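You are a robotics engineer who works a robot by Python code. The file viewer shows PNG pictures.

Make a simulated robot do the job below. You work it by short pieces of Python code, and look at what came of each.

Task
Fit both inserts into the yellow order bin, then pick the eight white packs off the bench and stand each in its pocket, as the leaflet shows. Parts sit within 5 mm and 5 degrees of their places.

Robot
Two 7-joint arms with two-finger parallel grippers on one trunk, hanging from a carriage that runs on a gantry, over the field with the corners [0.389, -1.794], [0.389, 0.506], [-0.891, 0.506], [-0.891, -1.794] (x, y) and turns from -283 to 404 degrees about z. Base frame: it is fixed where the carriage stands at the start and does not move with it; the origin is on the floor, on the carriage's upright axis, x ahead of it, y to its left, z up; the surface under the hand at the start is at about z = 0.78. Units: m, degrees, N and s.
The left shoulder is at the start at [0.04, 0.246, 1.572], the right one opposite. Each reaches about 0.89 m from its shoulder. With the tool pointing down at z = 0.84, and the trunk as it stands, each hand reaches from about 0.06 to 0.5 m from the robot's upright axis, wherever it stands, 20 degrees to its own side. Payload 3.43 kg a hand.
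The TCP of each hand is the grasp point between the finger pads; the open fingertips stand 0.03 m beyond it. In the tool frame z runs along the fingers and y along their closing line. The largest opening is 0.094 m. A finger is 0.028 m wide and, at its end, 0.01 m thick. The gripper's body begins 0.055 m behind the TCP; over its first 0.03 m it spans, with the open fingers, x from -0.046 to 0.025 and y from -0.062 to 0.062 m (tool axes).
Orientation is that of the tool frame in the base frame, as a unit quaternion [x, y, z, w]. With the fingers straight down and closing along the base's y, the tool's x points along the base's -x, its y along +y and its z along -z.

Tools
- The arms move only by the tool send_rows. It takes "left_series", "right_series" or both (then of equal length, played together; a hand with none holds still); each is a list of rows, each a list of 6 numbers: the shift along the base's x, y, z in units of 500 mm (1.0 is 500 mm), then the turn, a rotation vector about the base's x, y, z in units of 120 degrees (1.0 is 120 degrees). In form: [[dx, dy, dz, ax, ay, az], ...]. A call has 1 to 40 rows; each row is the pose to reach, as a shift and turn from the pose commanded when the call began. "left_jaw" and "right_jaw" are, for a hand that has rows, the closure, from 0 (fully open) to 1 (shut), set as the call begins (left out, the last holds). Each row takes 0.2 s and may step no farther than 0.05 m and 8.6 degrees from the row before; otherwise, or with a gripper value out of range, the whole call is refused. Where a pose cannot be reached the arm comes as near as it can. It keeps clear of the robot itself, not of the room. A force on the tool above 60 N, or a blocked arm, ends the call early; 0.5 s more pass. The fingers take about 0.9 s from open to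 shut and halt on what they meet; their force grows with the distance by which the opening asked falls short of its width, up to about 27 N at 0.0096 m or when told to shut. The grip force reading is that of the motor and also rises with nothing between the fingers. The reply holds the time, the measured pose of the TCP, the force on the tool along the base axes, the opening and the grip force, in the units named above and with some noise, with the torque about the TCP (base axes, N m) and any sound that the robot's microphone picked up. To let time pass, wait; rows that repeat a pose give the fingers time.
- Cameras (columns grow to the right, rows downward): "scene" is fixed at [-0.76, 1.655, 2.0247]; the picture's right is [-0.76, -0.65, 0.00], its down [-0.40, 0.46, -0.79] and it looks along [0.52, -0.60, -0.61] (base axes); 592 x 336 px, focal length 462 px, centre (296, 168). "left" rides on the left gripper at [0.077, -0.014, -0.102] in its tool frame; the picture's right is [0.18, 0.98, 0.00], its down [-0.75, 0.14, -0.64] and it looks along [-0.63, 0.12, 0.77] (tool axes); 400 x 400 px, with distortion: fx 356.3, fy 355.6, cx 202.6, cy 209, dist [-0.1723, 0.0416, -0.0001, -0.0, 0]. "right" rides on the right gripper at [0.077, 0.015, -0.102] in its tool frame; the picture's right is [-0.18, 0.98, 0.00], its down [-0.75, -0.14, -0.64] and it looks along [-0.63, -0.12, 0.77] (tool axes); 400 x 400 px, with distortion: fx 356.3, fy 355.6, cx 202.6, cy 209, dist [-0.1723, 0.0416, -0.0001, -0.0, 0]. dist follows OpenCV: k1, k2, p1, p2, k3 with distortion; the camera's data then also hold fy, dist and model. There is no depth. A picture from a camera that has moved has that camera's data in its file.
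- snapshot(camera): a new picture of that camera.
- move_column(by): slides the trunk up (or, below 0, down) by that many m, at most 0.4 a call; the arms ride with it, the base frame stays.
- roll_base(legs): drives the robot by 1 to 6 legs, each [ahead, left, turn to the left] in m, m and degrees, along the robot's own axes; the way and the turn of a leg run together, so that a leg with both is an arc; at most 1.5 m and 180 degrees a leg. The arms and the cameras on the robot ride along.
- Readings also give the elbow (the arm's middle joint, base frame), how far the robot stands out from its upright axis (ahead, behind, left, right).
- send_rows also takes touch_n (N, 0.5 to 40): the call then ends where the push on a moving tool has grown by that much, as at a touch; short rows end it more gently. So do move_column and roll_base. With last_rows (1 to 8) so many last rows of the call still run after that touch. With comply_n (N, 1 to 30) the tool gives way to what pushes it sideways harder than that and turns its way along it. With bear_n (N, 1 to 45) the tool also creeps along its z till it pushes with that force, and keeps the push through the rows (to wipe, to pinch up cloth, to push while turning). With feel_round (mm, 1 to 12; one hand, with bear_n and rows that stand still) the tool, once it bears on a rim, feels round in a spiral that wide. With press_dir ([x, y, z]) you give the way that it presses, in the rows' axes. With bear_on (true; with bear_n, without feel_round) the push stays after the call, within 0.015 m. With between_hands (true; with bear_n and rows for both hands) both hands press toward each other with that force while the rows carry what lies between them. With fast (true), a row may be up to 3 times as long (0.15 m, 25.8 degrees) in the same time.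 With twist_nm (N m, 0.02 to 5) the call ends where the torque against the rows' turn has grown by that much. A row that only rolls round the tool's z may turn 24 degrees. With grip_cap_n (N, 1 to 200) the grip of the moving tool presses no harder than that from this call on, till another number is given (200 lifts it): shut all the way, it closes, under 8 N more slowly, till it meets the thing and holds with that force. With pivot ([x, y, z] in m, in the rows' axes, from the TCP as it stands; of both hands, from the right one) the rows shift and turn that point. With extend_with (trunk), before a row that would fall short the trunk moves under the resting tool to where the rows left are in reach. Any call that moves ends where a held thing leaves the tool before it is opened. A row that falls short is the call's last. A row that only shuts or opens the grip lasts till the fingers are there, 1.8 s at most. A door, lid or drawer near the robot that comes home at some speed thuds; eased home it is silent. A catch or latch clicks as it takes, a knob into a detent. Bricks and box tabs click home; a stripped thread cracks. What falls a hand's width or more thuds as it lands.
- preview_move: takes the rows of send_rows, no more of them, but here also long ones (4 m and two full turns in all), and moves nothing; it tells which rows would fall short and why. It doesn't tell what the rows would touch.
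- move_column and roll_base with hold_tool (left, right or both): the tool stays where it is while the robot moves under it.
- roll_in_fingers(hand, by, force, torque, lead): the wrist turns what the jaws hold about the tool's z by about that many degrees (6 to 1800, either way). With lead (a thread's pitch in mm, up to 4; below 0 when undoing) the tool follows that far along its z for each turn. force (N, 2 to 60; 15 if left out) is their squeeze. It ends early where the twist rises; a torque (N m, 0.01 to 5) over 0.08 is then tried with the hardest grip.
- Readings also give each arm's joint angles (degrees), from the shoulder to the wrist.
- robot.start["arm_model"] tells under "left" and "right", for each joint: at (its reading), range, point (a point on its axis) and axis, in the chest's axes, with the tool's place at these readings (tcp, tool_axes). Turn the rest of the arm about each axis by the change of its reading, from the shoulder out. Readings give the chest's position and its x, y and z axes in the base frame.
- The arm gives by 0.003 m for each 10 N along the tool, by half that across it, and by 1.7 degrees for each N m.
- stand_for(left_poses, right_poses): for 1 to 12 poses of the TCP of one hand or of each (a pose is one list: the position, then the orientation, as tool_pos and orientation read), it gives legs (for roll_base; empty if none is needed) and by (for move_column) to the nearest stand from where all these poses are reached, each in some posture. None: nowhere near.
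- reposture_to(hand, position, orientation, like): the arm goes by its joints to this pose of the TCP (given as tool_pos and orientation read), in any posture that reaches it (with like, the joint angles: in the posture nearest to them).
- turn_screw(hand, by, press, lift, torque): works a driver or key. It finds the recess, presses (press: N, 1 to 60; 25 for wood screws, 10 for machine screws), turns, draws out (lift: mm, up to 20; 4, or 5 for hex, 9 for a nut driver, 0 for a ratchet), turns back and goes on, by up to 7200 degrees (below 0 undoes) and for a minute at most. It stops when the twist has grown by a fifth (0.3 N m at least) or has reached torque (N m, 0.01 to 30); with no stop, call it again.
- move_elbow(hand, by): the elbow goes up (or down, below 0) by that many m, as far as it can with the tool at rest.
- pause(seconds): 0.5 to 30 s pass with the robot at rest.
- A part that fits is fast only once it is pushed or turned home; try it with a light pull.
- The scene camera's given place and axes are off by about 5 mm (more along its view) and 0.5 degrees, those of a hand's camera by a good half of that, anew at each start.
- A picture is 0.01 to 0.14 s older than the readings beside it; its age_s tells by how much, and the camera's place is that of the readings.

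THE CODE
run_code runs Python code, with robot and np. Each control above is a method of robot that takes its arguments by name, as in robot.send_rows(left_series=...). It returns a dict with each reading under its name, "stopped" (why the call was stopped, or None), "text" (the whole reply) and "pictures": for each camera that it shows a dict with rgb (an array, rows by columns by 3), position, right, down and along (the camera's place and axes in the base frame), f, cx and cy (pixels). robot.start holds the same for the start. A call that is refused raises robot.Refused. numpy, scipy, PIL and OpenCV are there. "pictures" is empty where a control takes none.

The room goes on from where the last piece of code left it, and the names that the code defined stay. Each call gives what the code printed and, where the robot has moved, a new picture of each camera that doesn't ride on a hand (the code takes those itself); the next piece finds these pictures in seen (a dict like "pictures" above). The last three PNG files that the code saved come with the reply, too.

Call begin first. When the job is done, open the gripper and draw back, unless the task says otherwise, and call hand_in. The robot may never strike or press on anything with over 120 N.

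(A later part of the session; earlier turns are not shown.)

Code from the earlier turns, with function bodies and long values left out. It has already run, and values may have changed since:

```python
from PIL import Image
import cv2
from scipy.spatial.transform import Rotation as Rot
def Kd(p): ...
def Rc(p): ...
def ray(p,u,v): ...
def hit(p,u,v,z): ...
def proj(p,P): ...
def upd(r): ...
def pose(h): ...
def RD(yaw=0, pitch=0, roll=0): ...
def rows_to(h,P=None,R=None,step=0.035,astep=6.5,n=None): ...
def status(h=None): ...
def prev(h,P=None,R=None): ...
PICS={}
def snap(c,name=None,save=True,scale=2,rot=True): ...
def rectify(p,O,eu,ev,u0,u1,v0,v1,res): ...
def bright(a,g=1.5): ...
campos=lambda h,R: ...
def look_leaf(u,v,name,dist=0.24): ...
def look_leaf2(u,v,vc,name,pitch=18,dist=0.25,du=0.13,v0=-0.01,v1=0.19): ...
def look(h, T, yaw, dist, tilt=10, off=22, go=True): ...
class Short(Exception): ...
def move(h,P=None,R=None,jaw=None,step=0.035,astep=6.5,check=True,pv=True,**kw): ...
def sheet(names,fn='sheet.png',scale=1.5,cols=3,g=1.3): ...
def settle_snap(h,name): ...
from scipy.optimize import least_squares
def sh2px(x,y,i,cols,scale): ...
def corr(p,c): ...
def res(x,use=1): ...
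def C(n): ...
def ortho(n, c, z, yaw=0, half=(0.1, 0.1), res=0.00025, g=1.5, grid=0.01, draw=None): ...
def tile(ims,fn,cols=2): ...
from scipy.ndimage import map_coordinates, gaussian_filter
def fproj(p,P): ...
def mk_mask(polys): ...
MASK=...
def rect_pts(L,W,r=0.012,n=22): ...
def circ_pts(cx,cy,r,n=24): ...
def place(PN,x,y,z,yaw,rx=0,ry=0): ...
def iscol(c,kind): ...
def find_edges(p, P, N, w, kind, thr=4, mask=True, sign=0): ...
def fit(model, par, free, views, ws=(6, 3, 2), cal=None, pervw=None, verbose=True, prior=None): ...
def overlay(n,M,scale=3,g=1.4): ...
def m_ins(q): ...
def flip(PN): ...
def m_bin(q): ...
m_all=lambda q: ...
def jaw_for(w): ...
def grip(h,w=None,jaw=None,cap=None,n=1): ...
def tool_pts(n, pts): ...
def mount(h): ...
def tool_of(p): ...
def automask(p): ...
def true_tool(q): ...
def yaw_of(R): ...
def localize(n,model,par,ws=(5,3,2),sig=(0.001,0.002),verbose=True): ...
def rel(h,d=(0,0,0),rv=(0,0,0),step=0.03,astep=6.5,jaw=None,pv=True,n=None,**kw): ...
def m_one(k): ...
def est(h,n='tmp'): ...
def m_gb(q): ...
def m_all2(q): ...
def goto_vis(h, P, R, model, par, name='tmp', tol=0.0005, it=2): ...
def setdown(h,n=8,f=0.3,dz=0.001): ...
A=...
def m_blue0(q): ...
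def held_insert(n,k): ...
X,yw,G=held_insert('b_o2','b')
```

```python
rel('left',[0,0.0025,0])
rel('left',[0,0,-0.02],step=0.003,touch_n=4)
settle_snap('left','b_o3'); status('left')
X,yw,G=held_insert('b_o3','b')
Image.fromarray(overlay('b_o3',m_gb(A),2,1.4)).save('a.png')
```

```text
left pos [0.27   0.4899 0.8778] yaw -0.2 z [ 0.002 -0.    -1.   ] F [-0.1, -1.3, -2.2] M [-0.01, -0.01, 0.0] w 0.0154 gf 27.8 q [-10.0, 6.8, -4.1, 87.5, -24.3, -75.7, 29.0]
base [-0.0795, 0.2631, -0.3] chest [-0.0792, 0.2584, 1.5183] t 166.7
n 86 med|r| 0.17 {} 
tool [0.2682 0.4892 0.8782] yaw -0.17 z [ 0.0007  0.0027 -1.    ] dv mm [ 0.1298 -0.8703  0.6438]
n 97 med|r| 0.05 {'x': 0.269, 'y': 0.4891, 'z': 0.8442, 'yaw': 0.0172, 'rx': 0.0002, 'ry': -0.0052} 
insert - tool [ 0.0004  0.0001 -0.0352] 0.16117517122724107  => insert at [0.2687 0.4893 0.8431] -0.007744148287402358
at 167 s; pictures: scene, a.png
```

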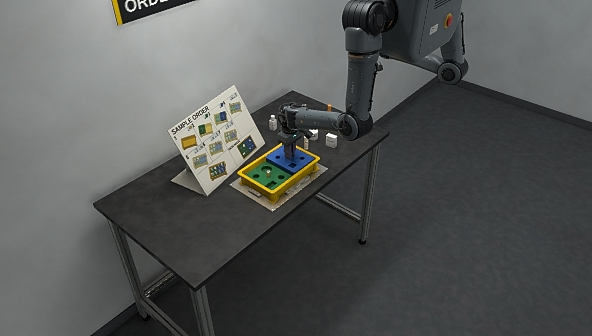

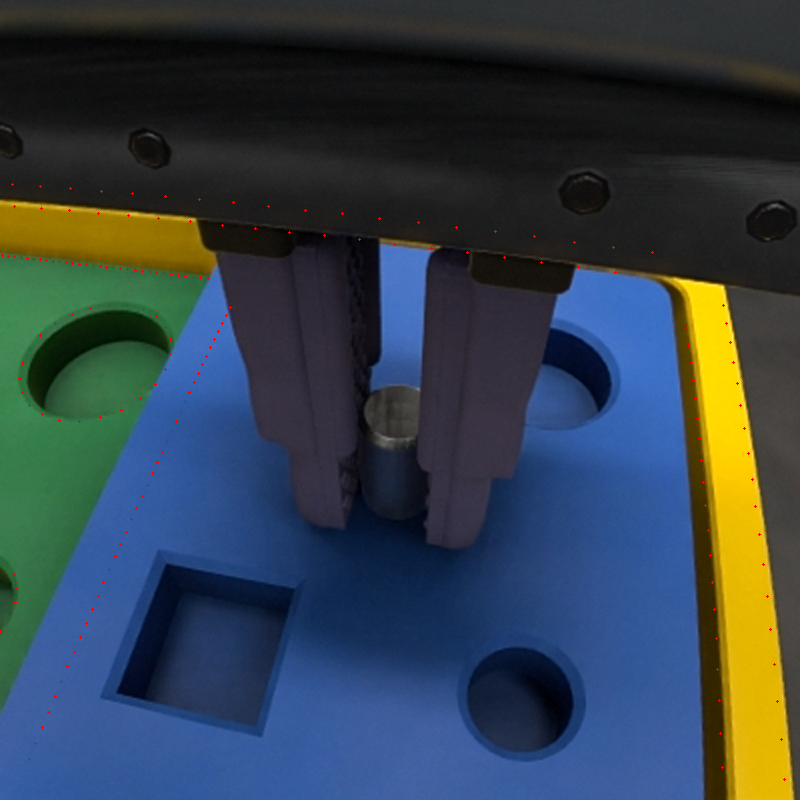

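```python
rel('left',[0,0.0003,-0.018],step=0.003,touch_n=4)
settle_snap('left','b_o4'); X,yw,G=held_insert('b_o4','b')
if setdown('left'):
    grip('left',0.04); rel('left',[0,0,0.06],step=0.015); grip('left',0.094)
    move('left',[0.23,0.53,0.98],RD(-10)); settle_snap('left','bi0')
    move('left',[0.27,0.58,0.99],RD(-70)); settle_snap('left','bi1')
    move('left',[0.27,0.50,0.99],RD(60)); settle_snap('left','bi2')
    def m_full(q):
        return m_gb(q)+m_one('b')(dict(x=q['Bx'],y=q['By'],z=q['Bz'],yaw=q['Byaw'],rx=q['Brx'],ry=q['Bry']))
    A.update(Bx=0.2687,By=0.4896,Bz=0.8213,Byaw=0,Brx=0,Bry=0)
    A,_,dv=fit(m_full,A,['gx','gy','gz','gyaw','Bx','By','Bz','Byaw','Brx','Bry'],['bi0','bi1','bi2'],ws=(4,2,2),pervw=(0.001,0.002)); print(dv)
    tile([overlay(n,m_full(A),2,1.2) for n in ['bi0','bi2']],'a.png')
```

```text
n 76 med|r| 0.07 {} 
tool [0.2683 0.4892 0.8598] yaw -0.28 z [ 0.001   0.0021 -1.    ] dv mm [-0.0213  0.8086 -0.0381]
n 98 med|r| 0.05 {'x': 0.2682, 'y': 0.4895, 'z': 0.824, 'yaw': -0.0831, 'rx': -0.0006, 'ry': -0.0034} 
insert - tool [ 0.0005  0.0001 -0.0353] 0.09839882249003716  => insert at [0.2688 0.4893 0.8245] -0.17781960011861547
   [0.2693, 0.4881, 0.8599] [0.0, 0.2, -2.9] [-0.02, -0.01, 0.02]
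   [0.2696, 0.4873, 0.8584] [0.1, 0.3, -1.7] [-0.04, 0.05, 0.04]
   [0.2691, 0.4886, 0.8582] [0.9, 0.0, -0.4] [0.07, 0.18, -0.05]
   [0.2695, 0.4889, 0.8582] [-2.3, -0.2, 4.5] [-0.02, 0.16, -0.1]
OFF by [ 0.0029 -0.0023 -0.0018]
n 1249 med|r| 0.10 {'gx': 0.2689, 'gy': 0.6201, 'gz': 0.822, 'gyaw': 0.0167, 'Bx': 0.2693, 'By': 0.489, 'Bz': 0.8221, 'Byaw': -0.0046, 'Brx': -0.0019, 'Bry': -0.0013} 
[[-0.0004 -0.0009  0.0013 -0.0007 -0.0033 -0.0021]
 [-0.0008  0.0002  0.0004 -0.0008 -0.0012  0.0018]
 [ 0.0011  0.0003  0.0009  0.0028 -0.0012 -0.0002]]
at 186 s; pictures: scene, a.png
```

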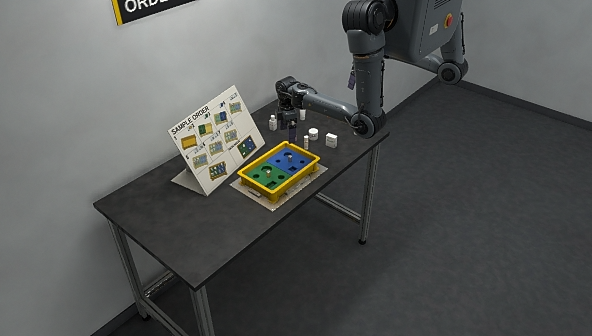

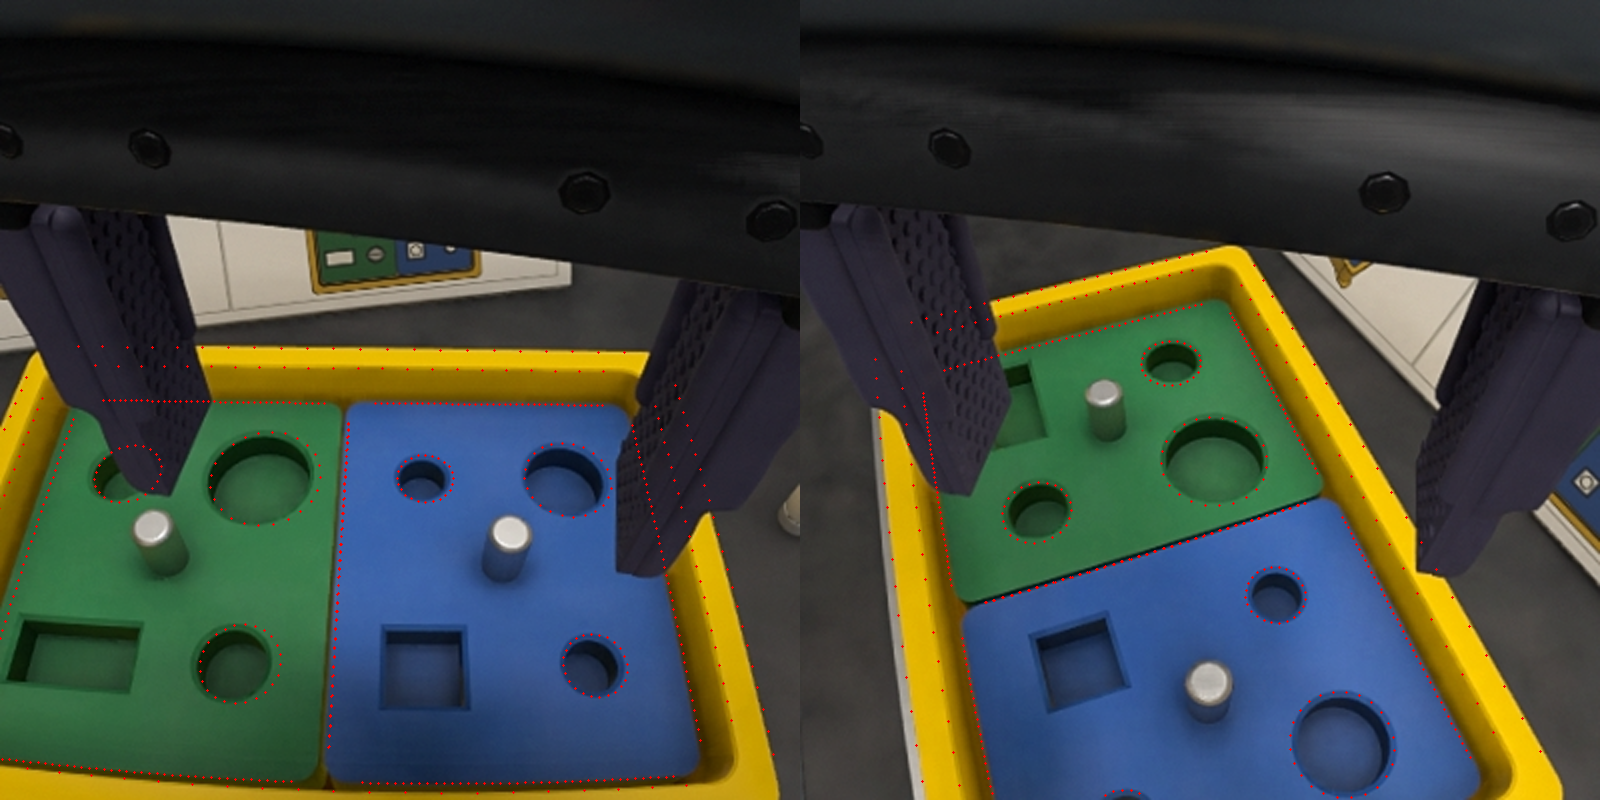

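```python
def sub(PN,sel): return PN[0][sel],PN[1][sel]
def off2(PN,x,y): return PN[0]+[x,y],PN[1]
def m_pk(k,q,a):
    col={'g':'green','b':'blue'}[k]; px,py=q['px'],q['py']
    rr=rect_pts(q['L'],q['W'],n=30); rr=sub(rr,rr[1][:,1]!=(-1 if k=='g' else 1))
    if k=='g': L=[circ_pts(px,-py,q['rj'],36),circ_pts(px,py,q['rt']),circ_pts(-px,-py,q['rt']),off2(rect_pts(q['boxL'],q['boxW'],0.004,8),-px,py)]
    else: L=[circ_pts(px,-py,q['rr'],32),circ_pts(px,py,q['rs']),circ_pts(-px,-py,q['rs']),off2(rect_pts(q['sq'],q['sq'],0.004,6),-px,py)]
    PN=flip((np.vstack([l[0] for l in L]),np.vstack([l[1] for l in L])))
    return [place(rr,*a)+(col,1),place(PN,*a)+(col,0.7,-1)]
def m_full(q):
    return m_bin(q)+m_pk('g',q,(q['gx'],q['gy'],q['gz'],q['gyaw']))+m_pk('b',q,(q['Bx'],q['By'],q['Bz'],q['Byaw']))
A.update(px=0.041,py=0.031,rj=0.024,rt=0.015,rr=0.019,rs=0.012,boxL=0.0284,boxW=0.0522,sq=0.0324,gy=0.6222,gx=0.2693,gz=0.8213,Bz=0.8213)
A,_,dv=fit(m_full,A,['gx','gy','gz','gyaw','Bx','By','Bz','Byaw','px','py','rj','rt','rr','rs','boxL','boxW','sq'],['bi0','bi1','bi2','gi0','gi1'],ws=(3,2,1.5),pervw=(0.0007,0.0015)); print(dv)
move('left',[0.25,0.50,1.02],RD(-10))
upd(robot.move_column(by=0.06))
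upd(robot.roll_base(legs=[[0,-0.33,0]])); status()
views=[('p0',[0.20,0.22,1.06],RD(-10,0)),('p1',[0.36,0.24,1.04],RD(-10,0)),('p2',[0.36,0.08,1.04],RD(-10,0)),('p3',[0.22,0.08,1.04],RD(-10,2))]
for n,P,R in views:
    try:
        move('left',P,R); settle_snap('left',n)
    except Short as e: print(n,e)
sheet([v[0] for v in views if v[0] in PICS],cols=2,scale=2.2)
```

```text
n 1656 med|r| 0.08 {'gx': 0.269, 'gy': 0.622, 'gz': 0.8216, 'gyaw': -0.055, 'Bx': 0.2693, 'By': 0.489, 'Bz': 0.8219, 'Byaw': 0.0241, 'px': 0.041, 'py': 0.031, 'rj': 0.0244, 'rt': 0.0151, 'rr': 0.019, 'rs': 0.012, 'boxL': 0.0286, 'boxW': 0.0526, 'sq': 0.0325} 
[[-0.0008 -0.0005  0.0011  0.0008 -0.0019 -0.001 ]
 [-0.0006  0.0002  0.0002 -0.0005 -0.0014  0.0013]
 [ 0.0006 -0.0006  0.0005  0.      0.0002  0.0003]
 [-0.     -0.0002  0.0006  0.0003 -0.0005  0.0009]
 [-0.0002 -0.0006  0.0007  0.0004 -0.0001  0.0005]]
left pos [0.2478 0.1614 1.08  ] yaw -9.8 z [ 0.0036 -0.0043 -1.    ] F [-0.6, -0.2, -0.1] M [0.0, -0.04, -0.03] w 0.0936 gf 0.1 q [-15.0, -10.7, 13.9, 115.6, -38.1, -100.3, 11.6]
right pos [ 0.248  -0.2947  1.103 ] yaw -0.0 z [ 0.2089 -0.006  -0.9779] F [0.2, 0.3, 0.5] M [0.0, 0.0, -0.01] w 0.094 gf 0.0 q [-23.3, 3.4, -3.5, 124.4, -17.1, -88.8, 21.9]
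base [-0.0827, -0.0806, -0.1] chest [-0.0796, -0.0822, 1.5769] t 192.0
at 199 s; pictures: scene, sheet.png
```

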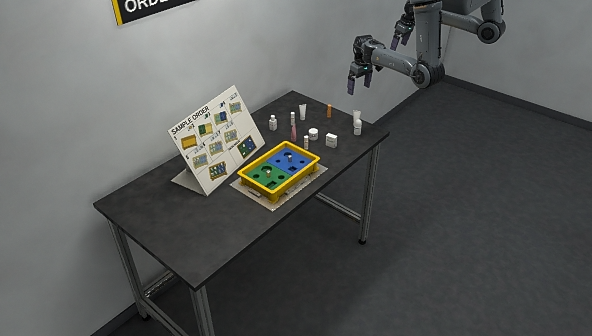

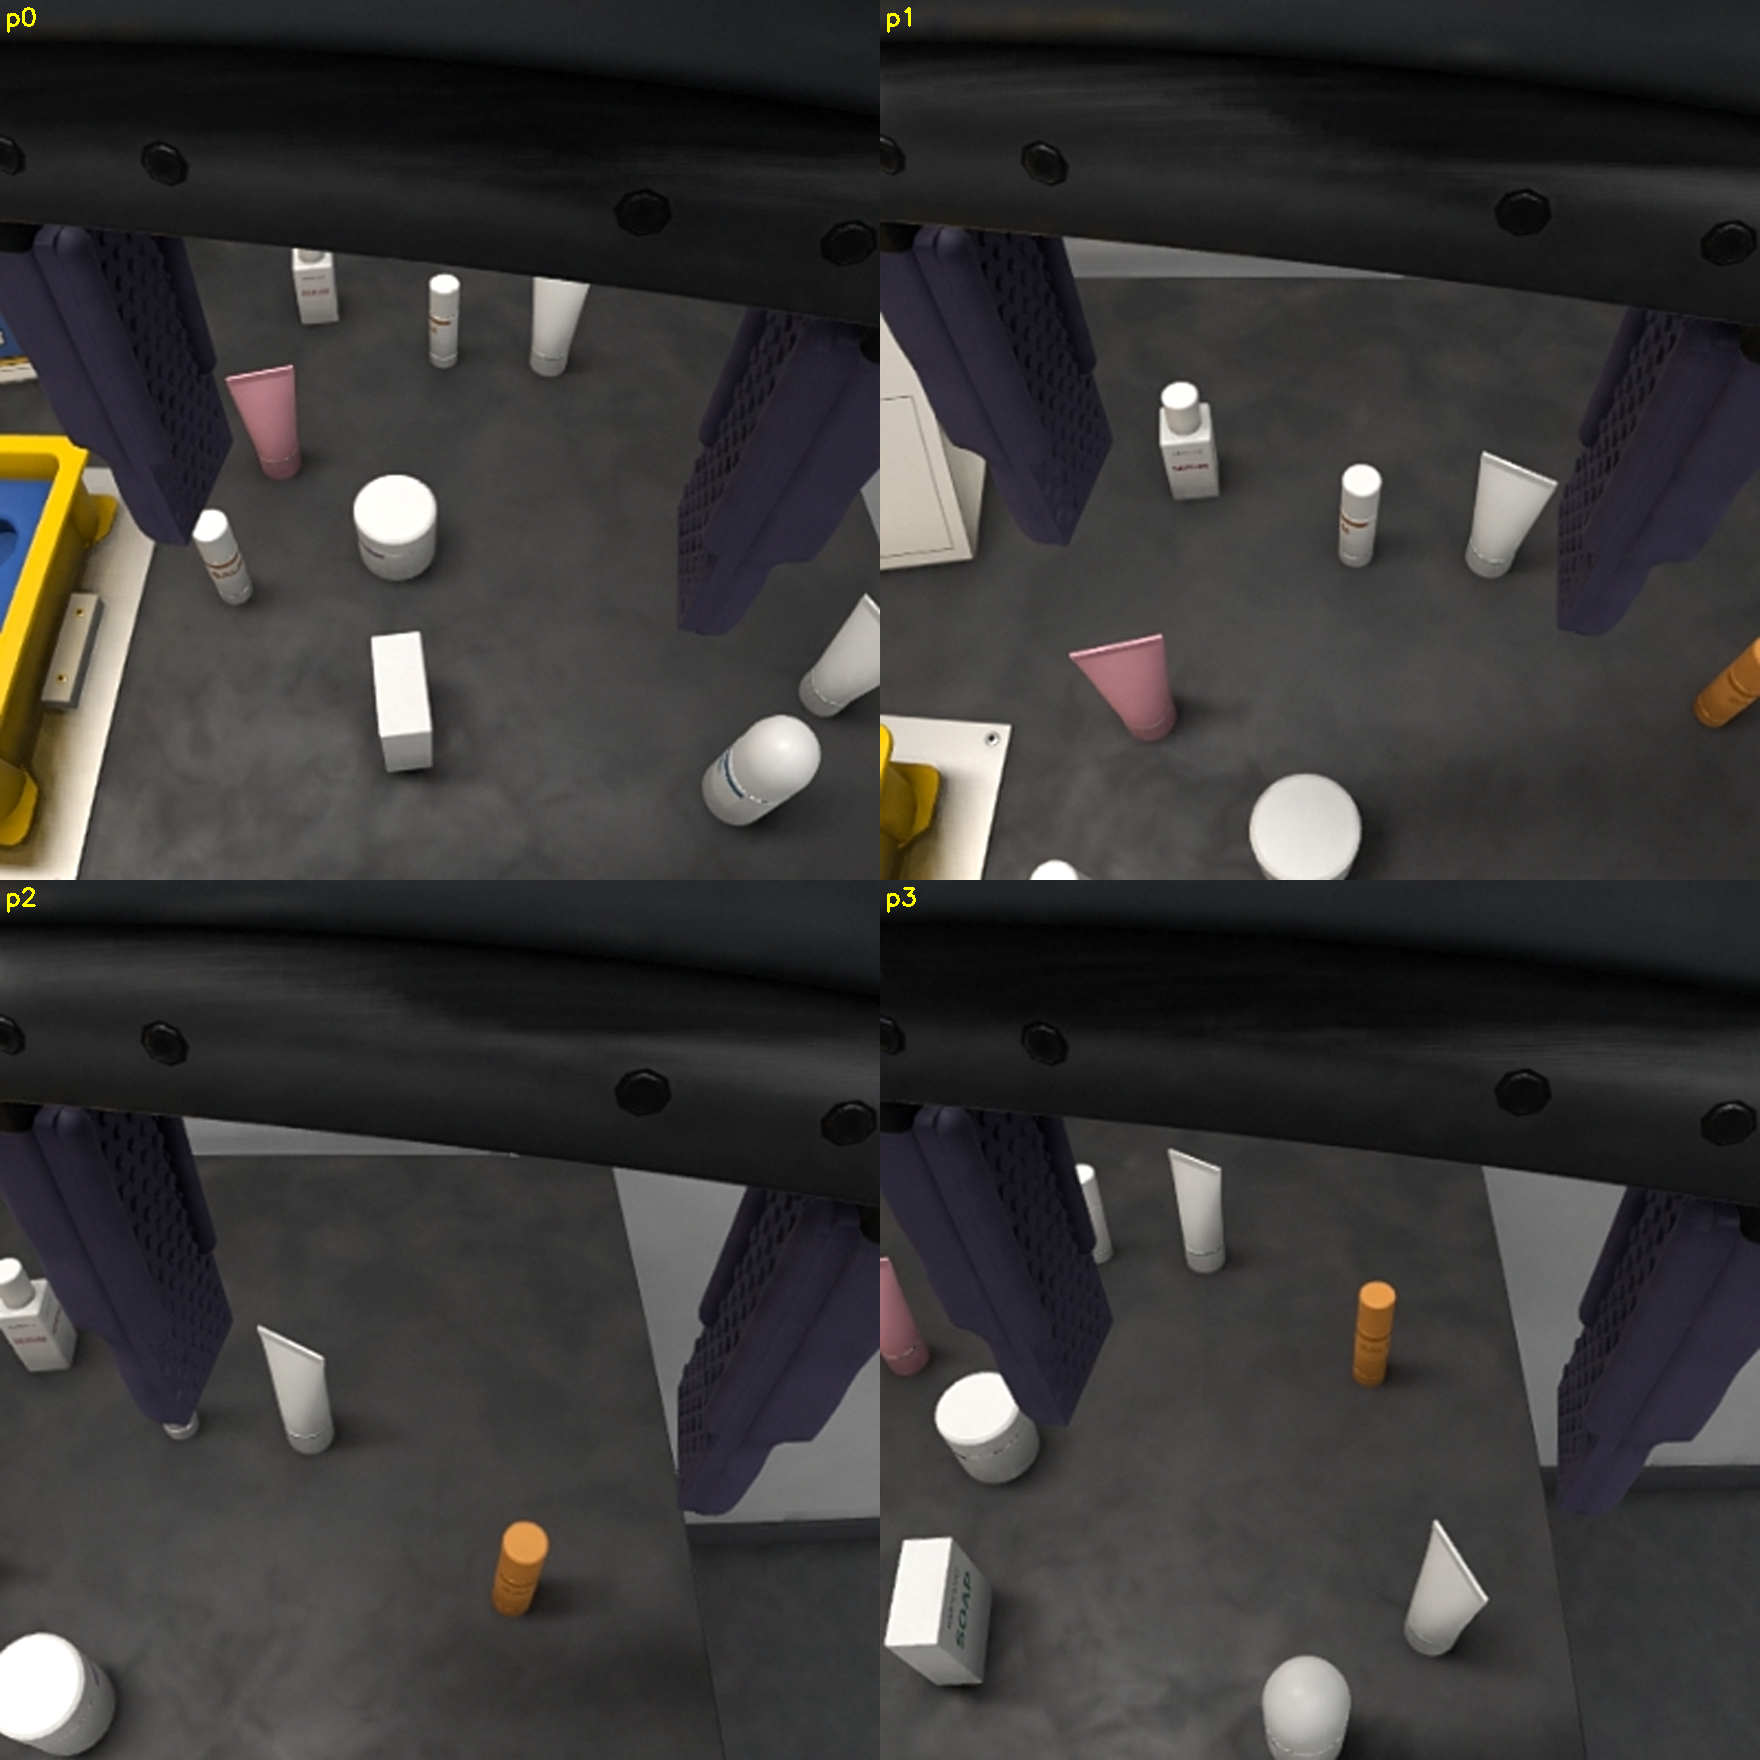

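```python
views=[('p4',[0.27,0.12,1.00],RD(-60,0)),('p5',[0.30,0.34,1.00],RD(-100,0)),('p6',[0.48,0.34,1.00],RD(-100,0)),('p7',[0.46,0.20,0.98],RD(-10,0)),('p8',[0.47,0.10,1.00],RD(70,0)),('p9',[0.30,0.14,1.00],RD(70,0)),('p10',[0.26,0.0,0.99],RD(70,0)),('p11',[0.30,0.22,0.98],RD(-10,0))]
for n,P,R in views:
    try:
        move('left',P,R); settle_snap('left',n)
    except Short as e: print(n,e)
sheet([v[0] for v in views if v[0] in PICS][:4],'s1.png',cols=2,scale=2.2,g=1.1)
sheet([v[0] for v in views if v[0] in PICS][4:],'s2.png',cols=2,scale=2.2,g=1.1)
```

```text
at 221 s; pictures: scene, s1.png, s2.png
```

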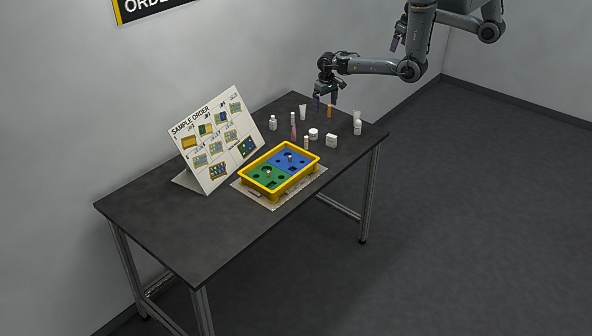

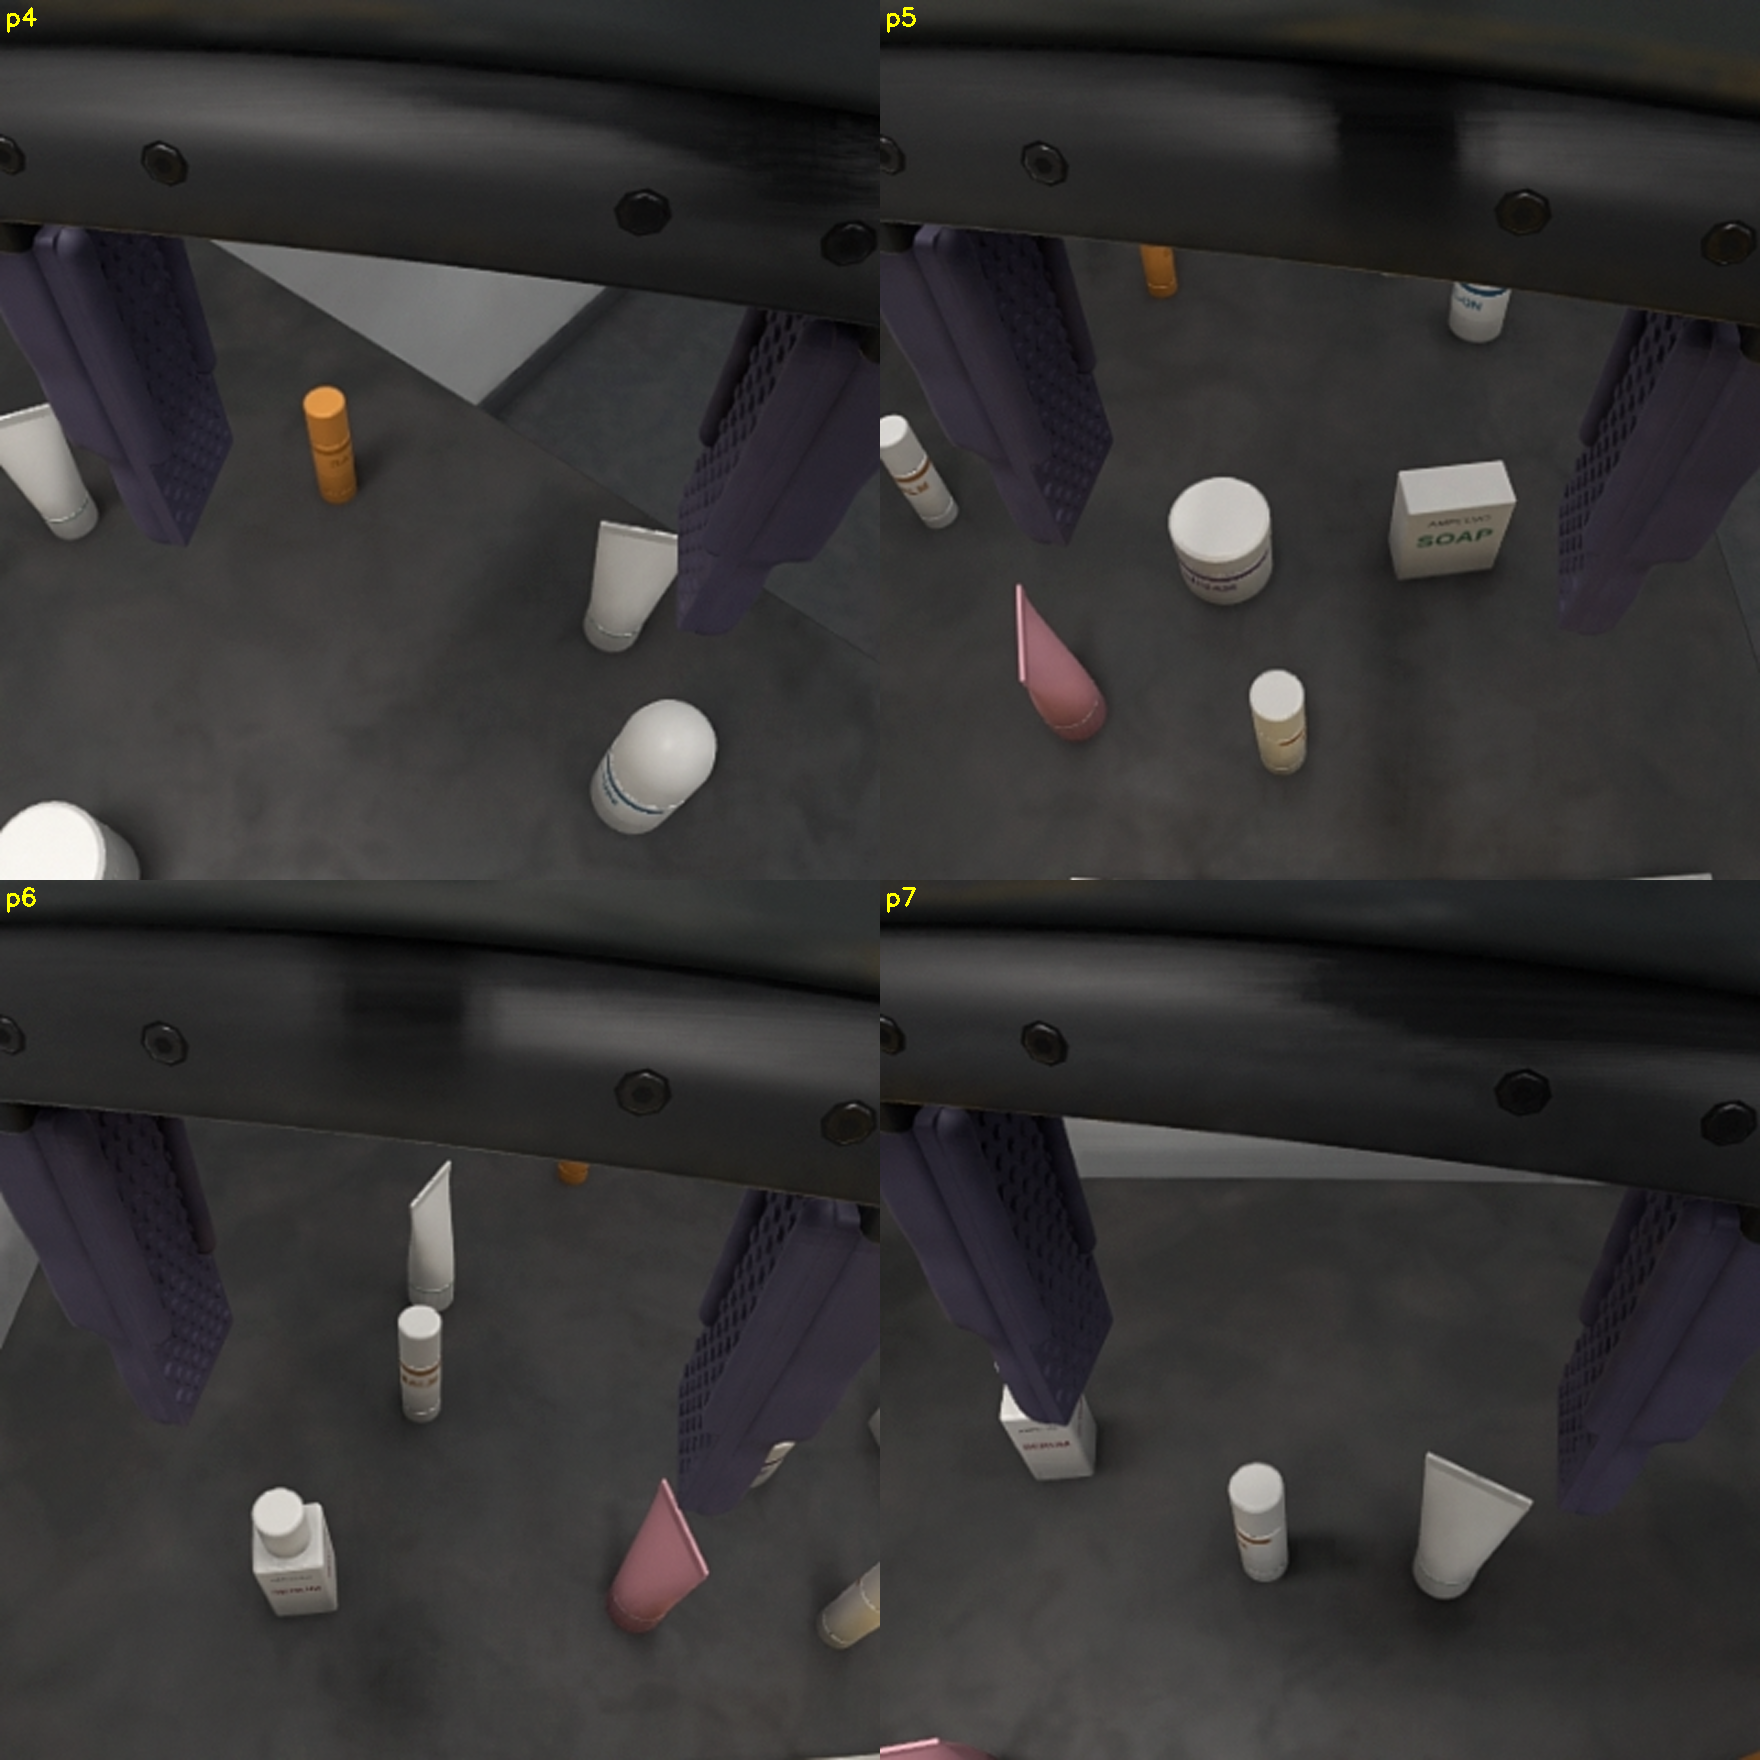

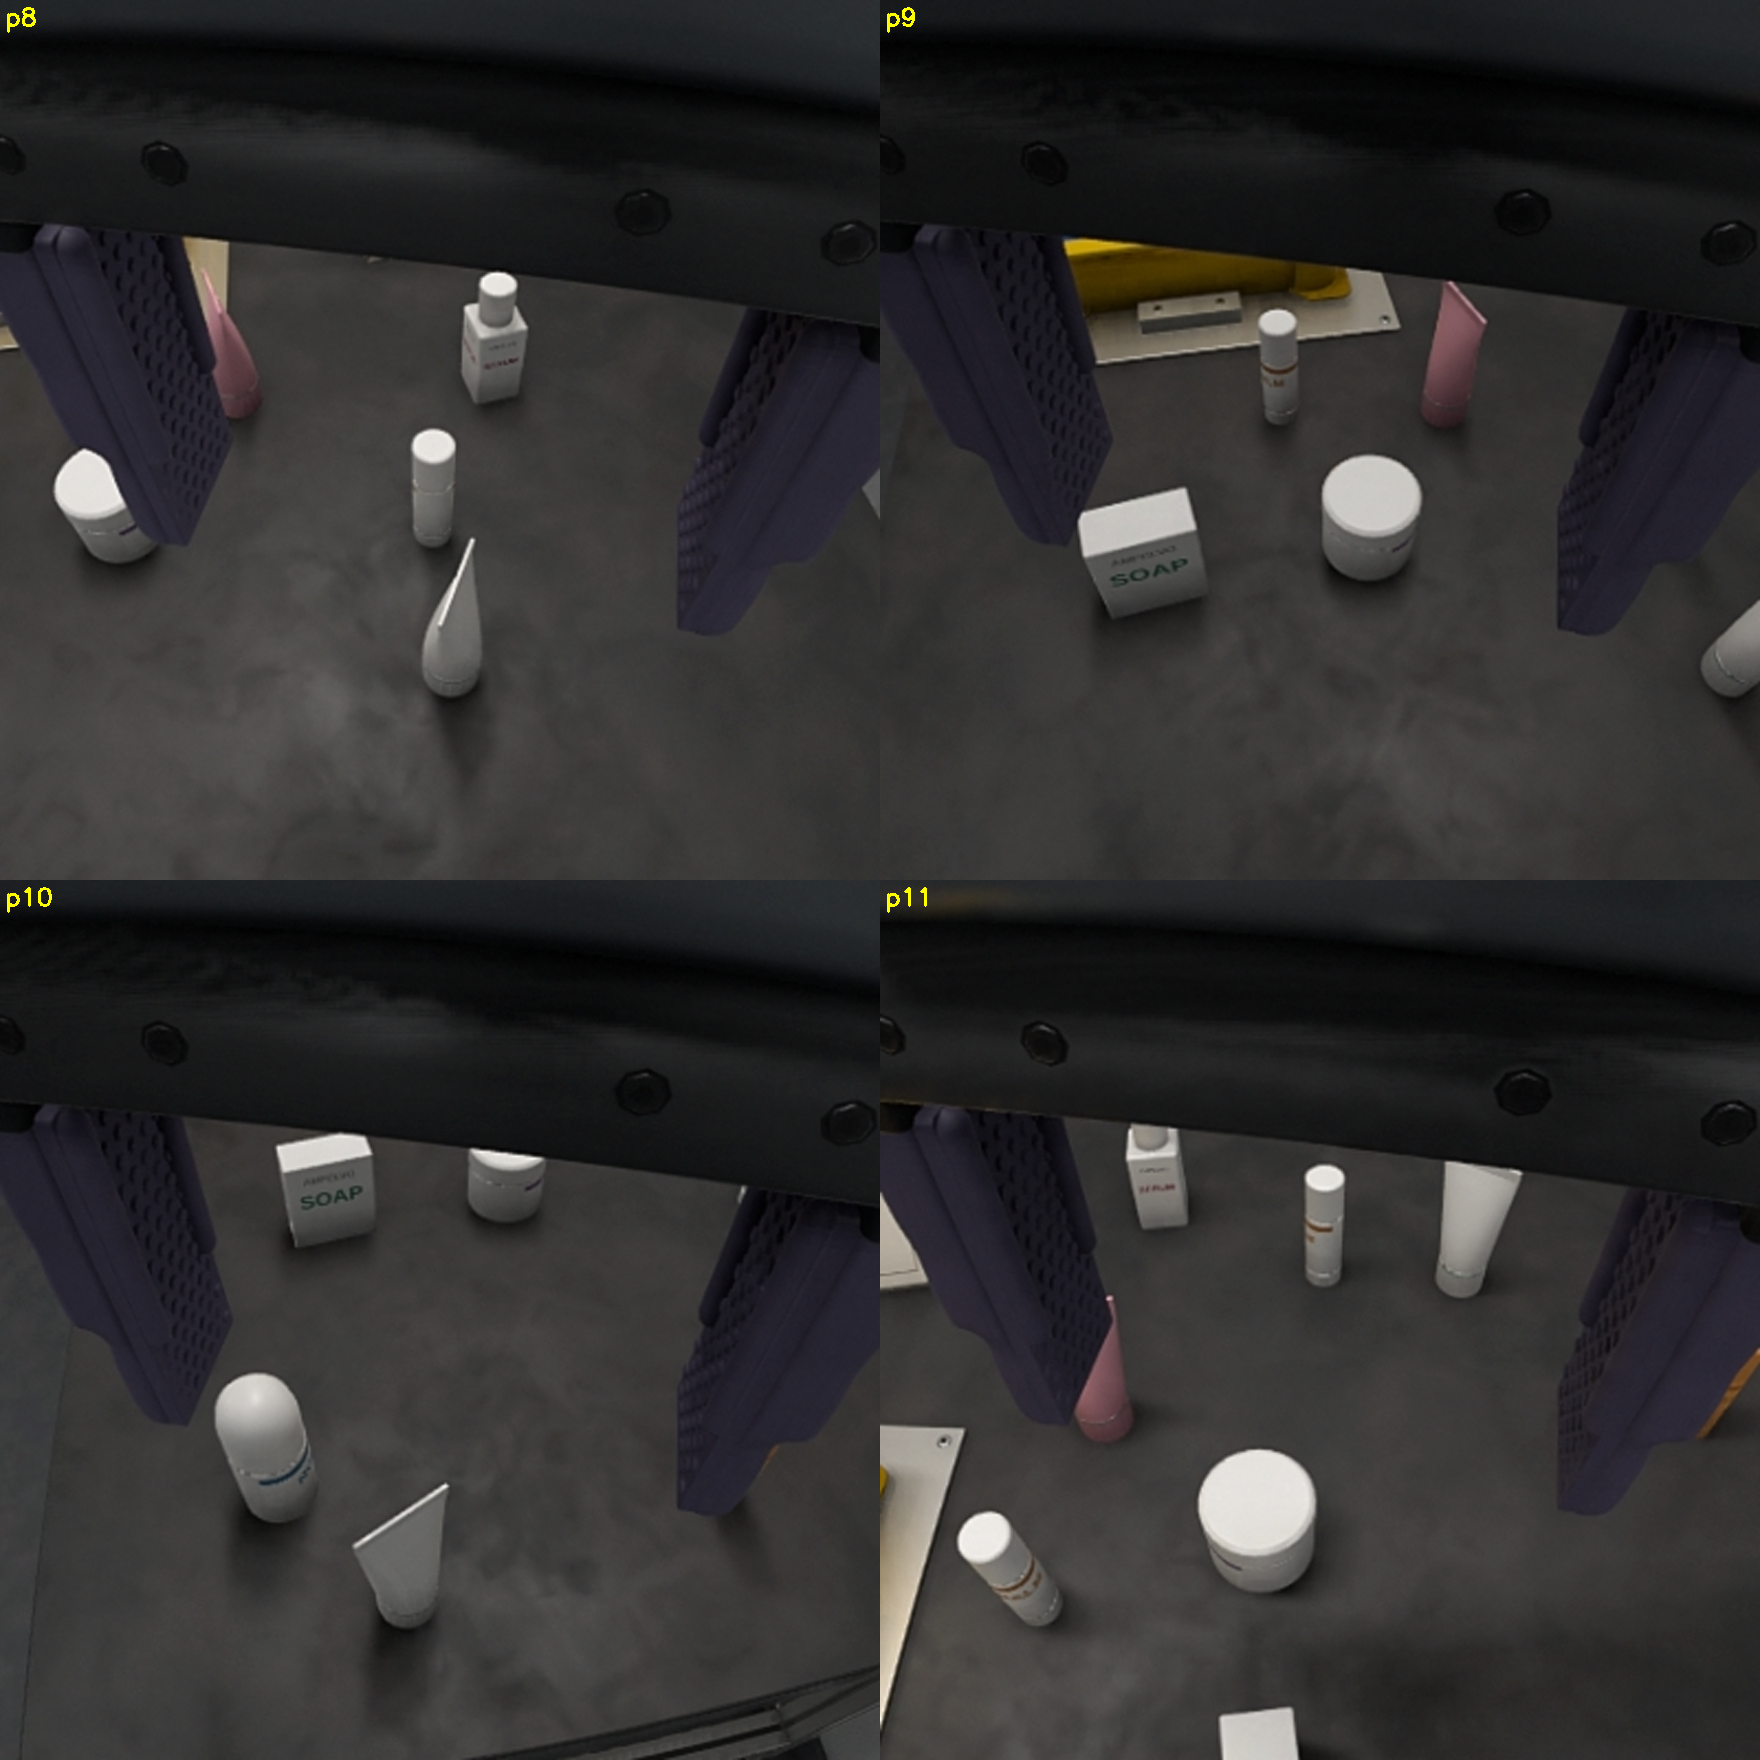

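```python
idx={'p0':0,'p1':1,'p2':2,'p3':3,'p4':0,'p5':1,'p6':2,'p7':3,'p8':0,'p9':1,'p10':2,'p11':3}
def tri(L):
    M=np.zeros((3,3)); b=np.zeros(3); rs=[]
    for n,x,y in L:
        p=C(n); r=ray(p,*sh2px(x,y,idx[n],2,2.2)); Pm=np.eye(3)-np.outer(r,r); M+=Pm; b+=Pm@p['position']; rs.append((Pm,p['position']))
    X=np.linalg.solve(M,b); return X,max(np.linalg.norm(Pm@(X-o)) for Pm,o in rs)
T={'jar':[('p0',396,508),('p5',1220,516),('p9',1371,491),('p11',1257,1501)],
'stA':[('p0',211,524),('p5',1277,695),('p9',1277,323),('p11',984,1537)],
'stB':[('p0',444,284),('p1',1361,480),('p6',419,1321),('p7',1256,1487),('p8',433,446)],
'bottle':[('p1',1180,394),('p6',277,1510),('p8',498,285)],
'orange':[('p2',525,1543),('p3',1377,1296),('p4',324,402)],
'tB1':[('p1',1484,454),('p2',259,1327),('p7',1428,1454),('p8',472,540),('p6',412,1206)],
'tB2':[('p1',1556,482),('p2',324,1359),('p7',1531,1501),('p8',441,626),('p6',449,1162)],
'tA1':[('p3',1436,1522),('p4',602,521),('p10',447,1486)],
'tA2':[('p3',1487,1600),('p10',355,1547)],
'pk1':[('p0',227,378),('p1',1071,655),('p5',1023,681),('p6',707,1574)],
'pk2':[('p0',293,367),('p1',1161,636),('p5',1019,585),('p6',665,1480)],
'bx1':[('p0',372,637),('p5',1406,514),('p9',1185,489)],'bx2':[('p0',419,632),('p5',1399,472),('p9',1194,525)],'bx3':[('p0',431,731),('p5',1502,462),('p9',1084,552)],'bx4':[('p0',381,737),('p5',1515,501),('p9',1079,515)],
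'roll':[('p0',782,754),('p4',670,745),('p10',257,1415),('p3',1306,1700)]}
TT={}
for k,L in T.items(): TT[k],e=tri(L); print(k,TT[k],'%.4f'%e)
```

```text
jar [0.3411 0.2428 0.82  ] 0.0007
stA [0.3131 0.3298 0.8445] 0.0012
stB [0.4896 0.2186 0.8444] 0.0012
bottle [0.5368 0.3082 0.85  ] 0.0013
orange [0.4004 0.0458 0.8435] 0.0017
tB1 [0.4943 0.1633 0.8591] 0.0016
tB2 [0.4777 0.1322 0.8591] 0.0010
tA1 [0.2693 0.0286 0.86  ] 0.0011
tA2 [0.2374 0.0121 0.8617] 0.0007
pk1 [0.3949 0.334  0.8592] 0.0013
pk2 [0.4037 0.2996 0.8593] 0.0010
bx1 [0.2633 0.2493 0.8322] 0.0010
bx2 [0.2655 0.2291 0.8341] 0.0008
bx3 [0.2208 0.2232 0.8337] 0.0009
bx4 [0.2181 0.243  0.8323] 0.0004
roll [0.2066 0.077  0.8412] 0.0008
at 221 s; pictures: none, as the robot has not moved
```

```python
ANG=np.arange(32)*2*np.pi/32
def ring(r,z,ry=None): return np.stack([r*np.cos(ANG),(r if ry is None else ry)*np.sin(ANG),np.full(32,z)],1)
def boxv(a,b,z0,z1): return np.array([[i*a/2,j*b/2,z] for i in (1,-1) for j in (1,-1) for z in (z0,z1)])
def shape(kind,s):
    # list of convex parts in the pack's frame (origin: middle of its foot)
    if kind=='cyl': return [np.vstack([ring(s['r']-0.001,0),ring(s['r'],0.001),ring(s['r'],s['h']-0.001),ring(s['r']-0.001,s['h'])])]
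    if kind=='roll': return [np.vstack([ring(s['r']-0.001,0),ring(s['r'],0.001)]+[ring(s['r']*np.cos(a),s['h']-s['d']+s['d']*np.sin(a)) for a in np.radians([0,15,30,45,60,75,87])])]
    if kind=='box': return [boxv(s['a'],s['b'],0,s['h'])]
    if kind=='bottle': return [boxv(s['a'],s['a'],0,s['hb']),np.vstack([ring(s['r'],s['hb']),ring(s['r'],s['h']-0.001),ring(s['r']-0.001,s['h'])])]
    if kind=='tube': return [np.vstack([ring(s['r']-0.001,0),ring(s['r'],0.001),ring(s['r'],s['hc'])]),np.vstack([ring(s['r'],s['hc']),boxv(0.002,s['w'],s['h']-0.005,s['h'])])]
SH={'jar':('cyl',dict(r=0.0205,h=0.04)),'stick':('cyl',dict(r=0.0085,h=0.064)),'roll':('roll',dict(r=0.0155,h=0.075,d=0.0155)),'box':('box',dict(a=0.021,b=0.045,h=0.053)),
    'bottle':('bottle',dict(a=0.025,hb=0.05,r=0.008,h=0.07)),'tube':('tube',dict(r=0.0115,hc=0.014,w=0.035,h=0.08))}
def ang(a,b): d=TT[a]-TT[b]; return np.degrees(np.arctan2(d[1],d[0]))-90
mid=lambda *k:np.mean([TT[i] for i in k],0)
ZT=0.7795
OB={}
for n,sh,X,yw in [('jar','jar',TT['jar'],0),('stA','stick',TT['stA'],0),('stB','stick',TT['stB'],0),('roll','roll',TT['roll'],0),('box','box',mid('bx1','bx2','bx3','bx4'),ang('bx1','bx4')),('bottle','bottle',TT['bottle'],5),('tA','tube',mid('tA1','tA2'),ang('tA1','tA2')),('tB','tube',mid('tB1','tB2'),ang('tB1','tB2')),('pink','tube',mid('pk1','pk2'),ang('pk1','pk2')),('orange','stick',TT['orange'],0)]:
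    OB[n]=dict(sh=sh,x=X[0],y=X[1],z=ZT,yaw=yw,rx=0.,ry=0.)
def parts(o,s=None):
    kind,s0=SH[o['sh']]; R=Rot.from_rotvec([o['rx'],o['ry'],0])*Rot.from_euler('z',o['yaw'],degrees=True)
    return [R.apply(P)+[o['x'],o['y'],o['z']] for P in shape(kind,s or s0)]
def outline(q,PP,sp=2.5):
    UV=[fproj(q,P) for P in PP]; out=[]
    if min(u.min() for u in UV)<=-100: return out
    H=[cv2.convexHull(u.astype('f4'),returnPoints=False)[:,0] for u in UV]
    for k,(u,h) in enumerate(zip(UV,H)):
        cen=u[h].mean(0); acc=0
        for i,j in zip(h,np.roll(h,-1)):
            e=u[j]-u[i]; L=np.linalg.norm(e)
            if L<1e-6: continue
            n=np.array([e[1],-e[0]])/L; n*=np.sign(n@(u[i]-cen))
            while acc<L:
                t=acc/L; acc+=sp; a=u[i]+t*e
                if any(cv2.pointPolygonTest(UV[m][H[m]].astype('f4'),(float(a[0]),float(a[1])),True)>-1.0 for m in range(len(UV)) if m!=k): continue
                out.append((k,i,j,t,a[0],a[1],n[0],n[1]))
            acc-=L
    return out
def sil_edges(p,q,PP,w,others=(),thr=5,keep=None):
    o=np.array(outline(q,PP))
    if len(o)==0: return None
    a=o[:,4:6]; n=o[:,6:8]; s=np.arange(-w-2,w+2.01,0.25); Qq=a[:,None]+n[:,None]*s[None,:,None]
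    im=p['rgb'].astype(float); im=im.min(2); H,W=im.shape
    prof=map_coordinates(gaussian_filter(im,0.5),[Qq[...,1],Qq[...,0]],order=1,mode='nearest')
    ok=(Qq.min((1,2))>1)&(Qq.max((1,2))<W-2)
    M=p.get('mask',MASK['left']).copy()
    for PP2 in others:
        for P in PP2:
            u=fproj(q,P)
            if u.min()>-100:
                m=np.zeros((H,W),'u1'); cv2.fillConvexPoly(m,cv2.convexHull(u.astype('i4')),1); M|=m.astype(bool)
    ok&=~M[np.clip(Qq[...,1],0,H-1).astype(int),np.clip(Qq[...,0],0,W-1).astype(int)].any(1)
    g=-np.gradient(gaussian_filter(prof,(0,1.5)),axis=1)*4; g2=g*np.exp(-0.5*(s/w)**2); g2[:,np.abs(s)>w]=0
    j=np.clip(g2.argmax(1),1,len(s)-2); i=np.arange(len(o))
    for _ in range(3): j=np.clip(j+(g[i,j+1]>g[i,j]).astype(int)-(g[i,j-1]>g[i,j]).astype(int),1,len(s)-2)
    den=np.minimum(g[i,j-1]-2*g[i,j]+g[i,j+1],-1e-9); ss=s[j]+0.25*np.clip(0.5*(g[i,j-1]-g[i,j+1])/den,-1,1)
    ok&=(g[i,j]>thr)&(np.abs(ss)<w)
    if ok.sum()==0: return None
    return o[ok,:4],(a+n*ss[:,None])[ok],n[ok]
def sil_res(q,PP,E):
    o,uv,n=E; off=np.cumsum([0]+[len(P) for P in PP]); Vv=np.vstack(PP); k=o[:,0].astype(int)
    X=Vv[off[k]+o[:,1].astype(int)]*(1-o[:,3:4])+Vv[off[k]+o[:,2].astype(int)]*o[:,3:4]
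    return ((fproj(q,X)-uv)*n).sum(1)
def fit_pack(name,views,free=('x','y'),sfree=(),ws=(4,2.5,2),o=None,cams=None,prior=None,others=True,sig=0.0006,verbose=True):
    o=dict(o or OB[name]); s=dict(SH[o['sh']][1]); Q0=cams or [C(n) for n in views]; dv=np.zeros((len(views),3)); o0=dict(o)
    oth=[parts(v) for k,v in OB.items() if k!=name] if others else []
    def cam(i,d): q=dict(Q0[i]); q['position']=Q0[i]['position']+d[i]; return q
    for w in ws:
        PP=parts(o,s); E=[sil_edges(PICS[n],cam(i,dv),PP,w,oth) for i,n in enumerate(views)]
        def un(x):
            oo=dict(o); oo.update(zip(free,x)); s2=dict(s); s2.update(zip(sfree,x[len(free):])); return oo,s2,x[len(free)+len(sfree):].reshape(-1,3)
        def f(x,raw=False):
            oo,s2,d=un(x); PP=parts(oo,s2)
            r=np.concatenate([sil_res(cam(i,d),PP,e) for i,e in enumerate(E) if e is not None])
            if raw: return r
            ex=[(oo[k]-o0[k])/v for k,v in (prior or {}).items()]
            return np.concatenate([np.sign(r)*np.sqrt(np.log1p(r*r/0.25)),d.ravel()/sig*2,ex])
        x0=np.concatenate([[o[k] for k in free],[s[k] for k in sfree],dv.ravel()])
        sol=least_squares(f,x0,x_scale=[1 if k=='yaw' else (0.01 if k in('rx','ry') else 0.001) for k in free]+[0.001]*(len(x0)-len(free)),max_nfev=20); o,s,dv=un(sol.x); r=f(sol.x,True)
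    if verbose: print(name,'n',len(r),'med %.2f'%np.median(np.abs(r)),{k:round(float(o[k]),4) for k in free},{k:round(float(s[k]),4) for k in sfree})
    return o,s
VP=['p%d'%i for i in range(12)]
for n,fr,sf in [('jar','x y z','r h'),('stA','x y z','r h'),('stB','x y z','r h'),('roll','x y z','r h d'),('box','x y z yaw','a b h'),('bottle','x y z yaw','a hb r h'),('tB','x y z yaw','r w h'),('tA','x y z yaw','r w h')]:
    o,s=fit_pack(n,VP,fr.split(),sf.split()); OB[n]=o; SH[o['sh']]=(SH[o['sh']][0],s)
def ov_packs(n,objs=None,scale=2.2,g=1.1,q=None,extra=()):
    q=q or C(n); im=cv2.resize(bright(PICS[n]['rgb'],g),None,fx=scale,fy=scale,interpolation=cv2.INTER_CUBIC)
    for o in (objs if objs is not None else OB.values()):
        for e in outline(q,parts(o)): cv2.circle(im,(int(round((e[4]+.5)*scale-.5)),int(round((e[5]+.5)*scale-.5))),1,(255,0,0),-1)
    for m in extra:
        for u,v in fproj(q,m[0]):
            if 0<u<400 and 0<v<400: cv2.circle(im,(int(round((u+.5)*scale-.5)),int(round((v+.5)*scale-.5))),1,(255,0,255),-1)
    return np.ascontiguousarray(im[::-1,::-1])
tile([ov_packs(n)[220:] for n in ['p4','p5','p8','p7']],'a.png')
```

```text
jar n 494 med 0.15 {'x': 0.3417, 'y': 0.243, 'z': 0.7797} {'r': 0.0212, 'h': 0.041}
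stA n 216 med 0.17 {'x': 0.3126, 'y': 0.3302, 'z': 0.7794} {'r': 0.009, 'h': 0.0668}
stB n 334 med 0.15 {'x': 0.4897, 'y': 0.2185, 'z': 0.7778} {'r': 0.009, 'h': 0.0679}
roll n 269 med 0.16 {'x': 0.2066, 'y': 0.0773, 'z': 0.7785} {'r': 0.0161, 'h': 0.0803, 'd': 0.0224}
box n 357 med 0.13 {'x': 0.2419, 'y': 0.2357, 'z': 0.7782, 'yaw': -82.2921} {'a': 0.0218, 'b': 0.0457, 'h': 0.0553}
bottle n 307 med 0.15 {'x': 0.5367, 'y': 0.3083, 'z': 0.7789, 'yaw': 7.2102} {'a': 0.0253, 'hb': 0.0503, 'r': 0.0089, 'h': 0.073}
tB n 465 med 0.18 {'x': 0.4858, 'y': 0.1476, 'z': 0.7786, 'yaw': -28.715} {'r': 0.0118, 'w': 0.0345, 'h': 0.0816}
tA n 201 med 0.12 {'x': 0.2536, 'y': 0.0211, 'z': 0.7776, 'yaw': -62.6281} {'r': 0.0117, 'w': 0.0351, 'h': 0.082}
at 221 s; pictures: a.png
```

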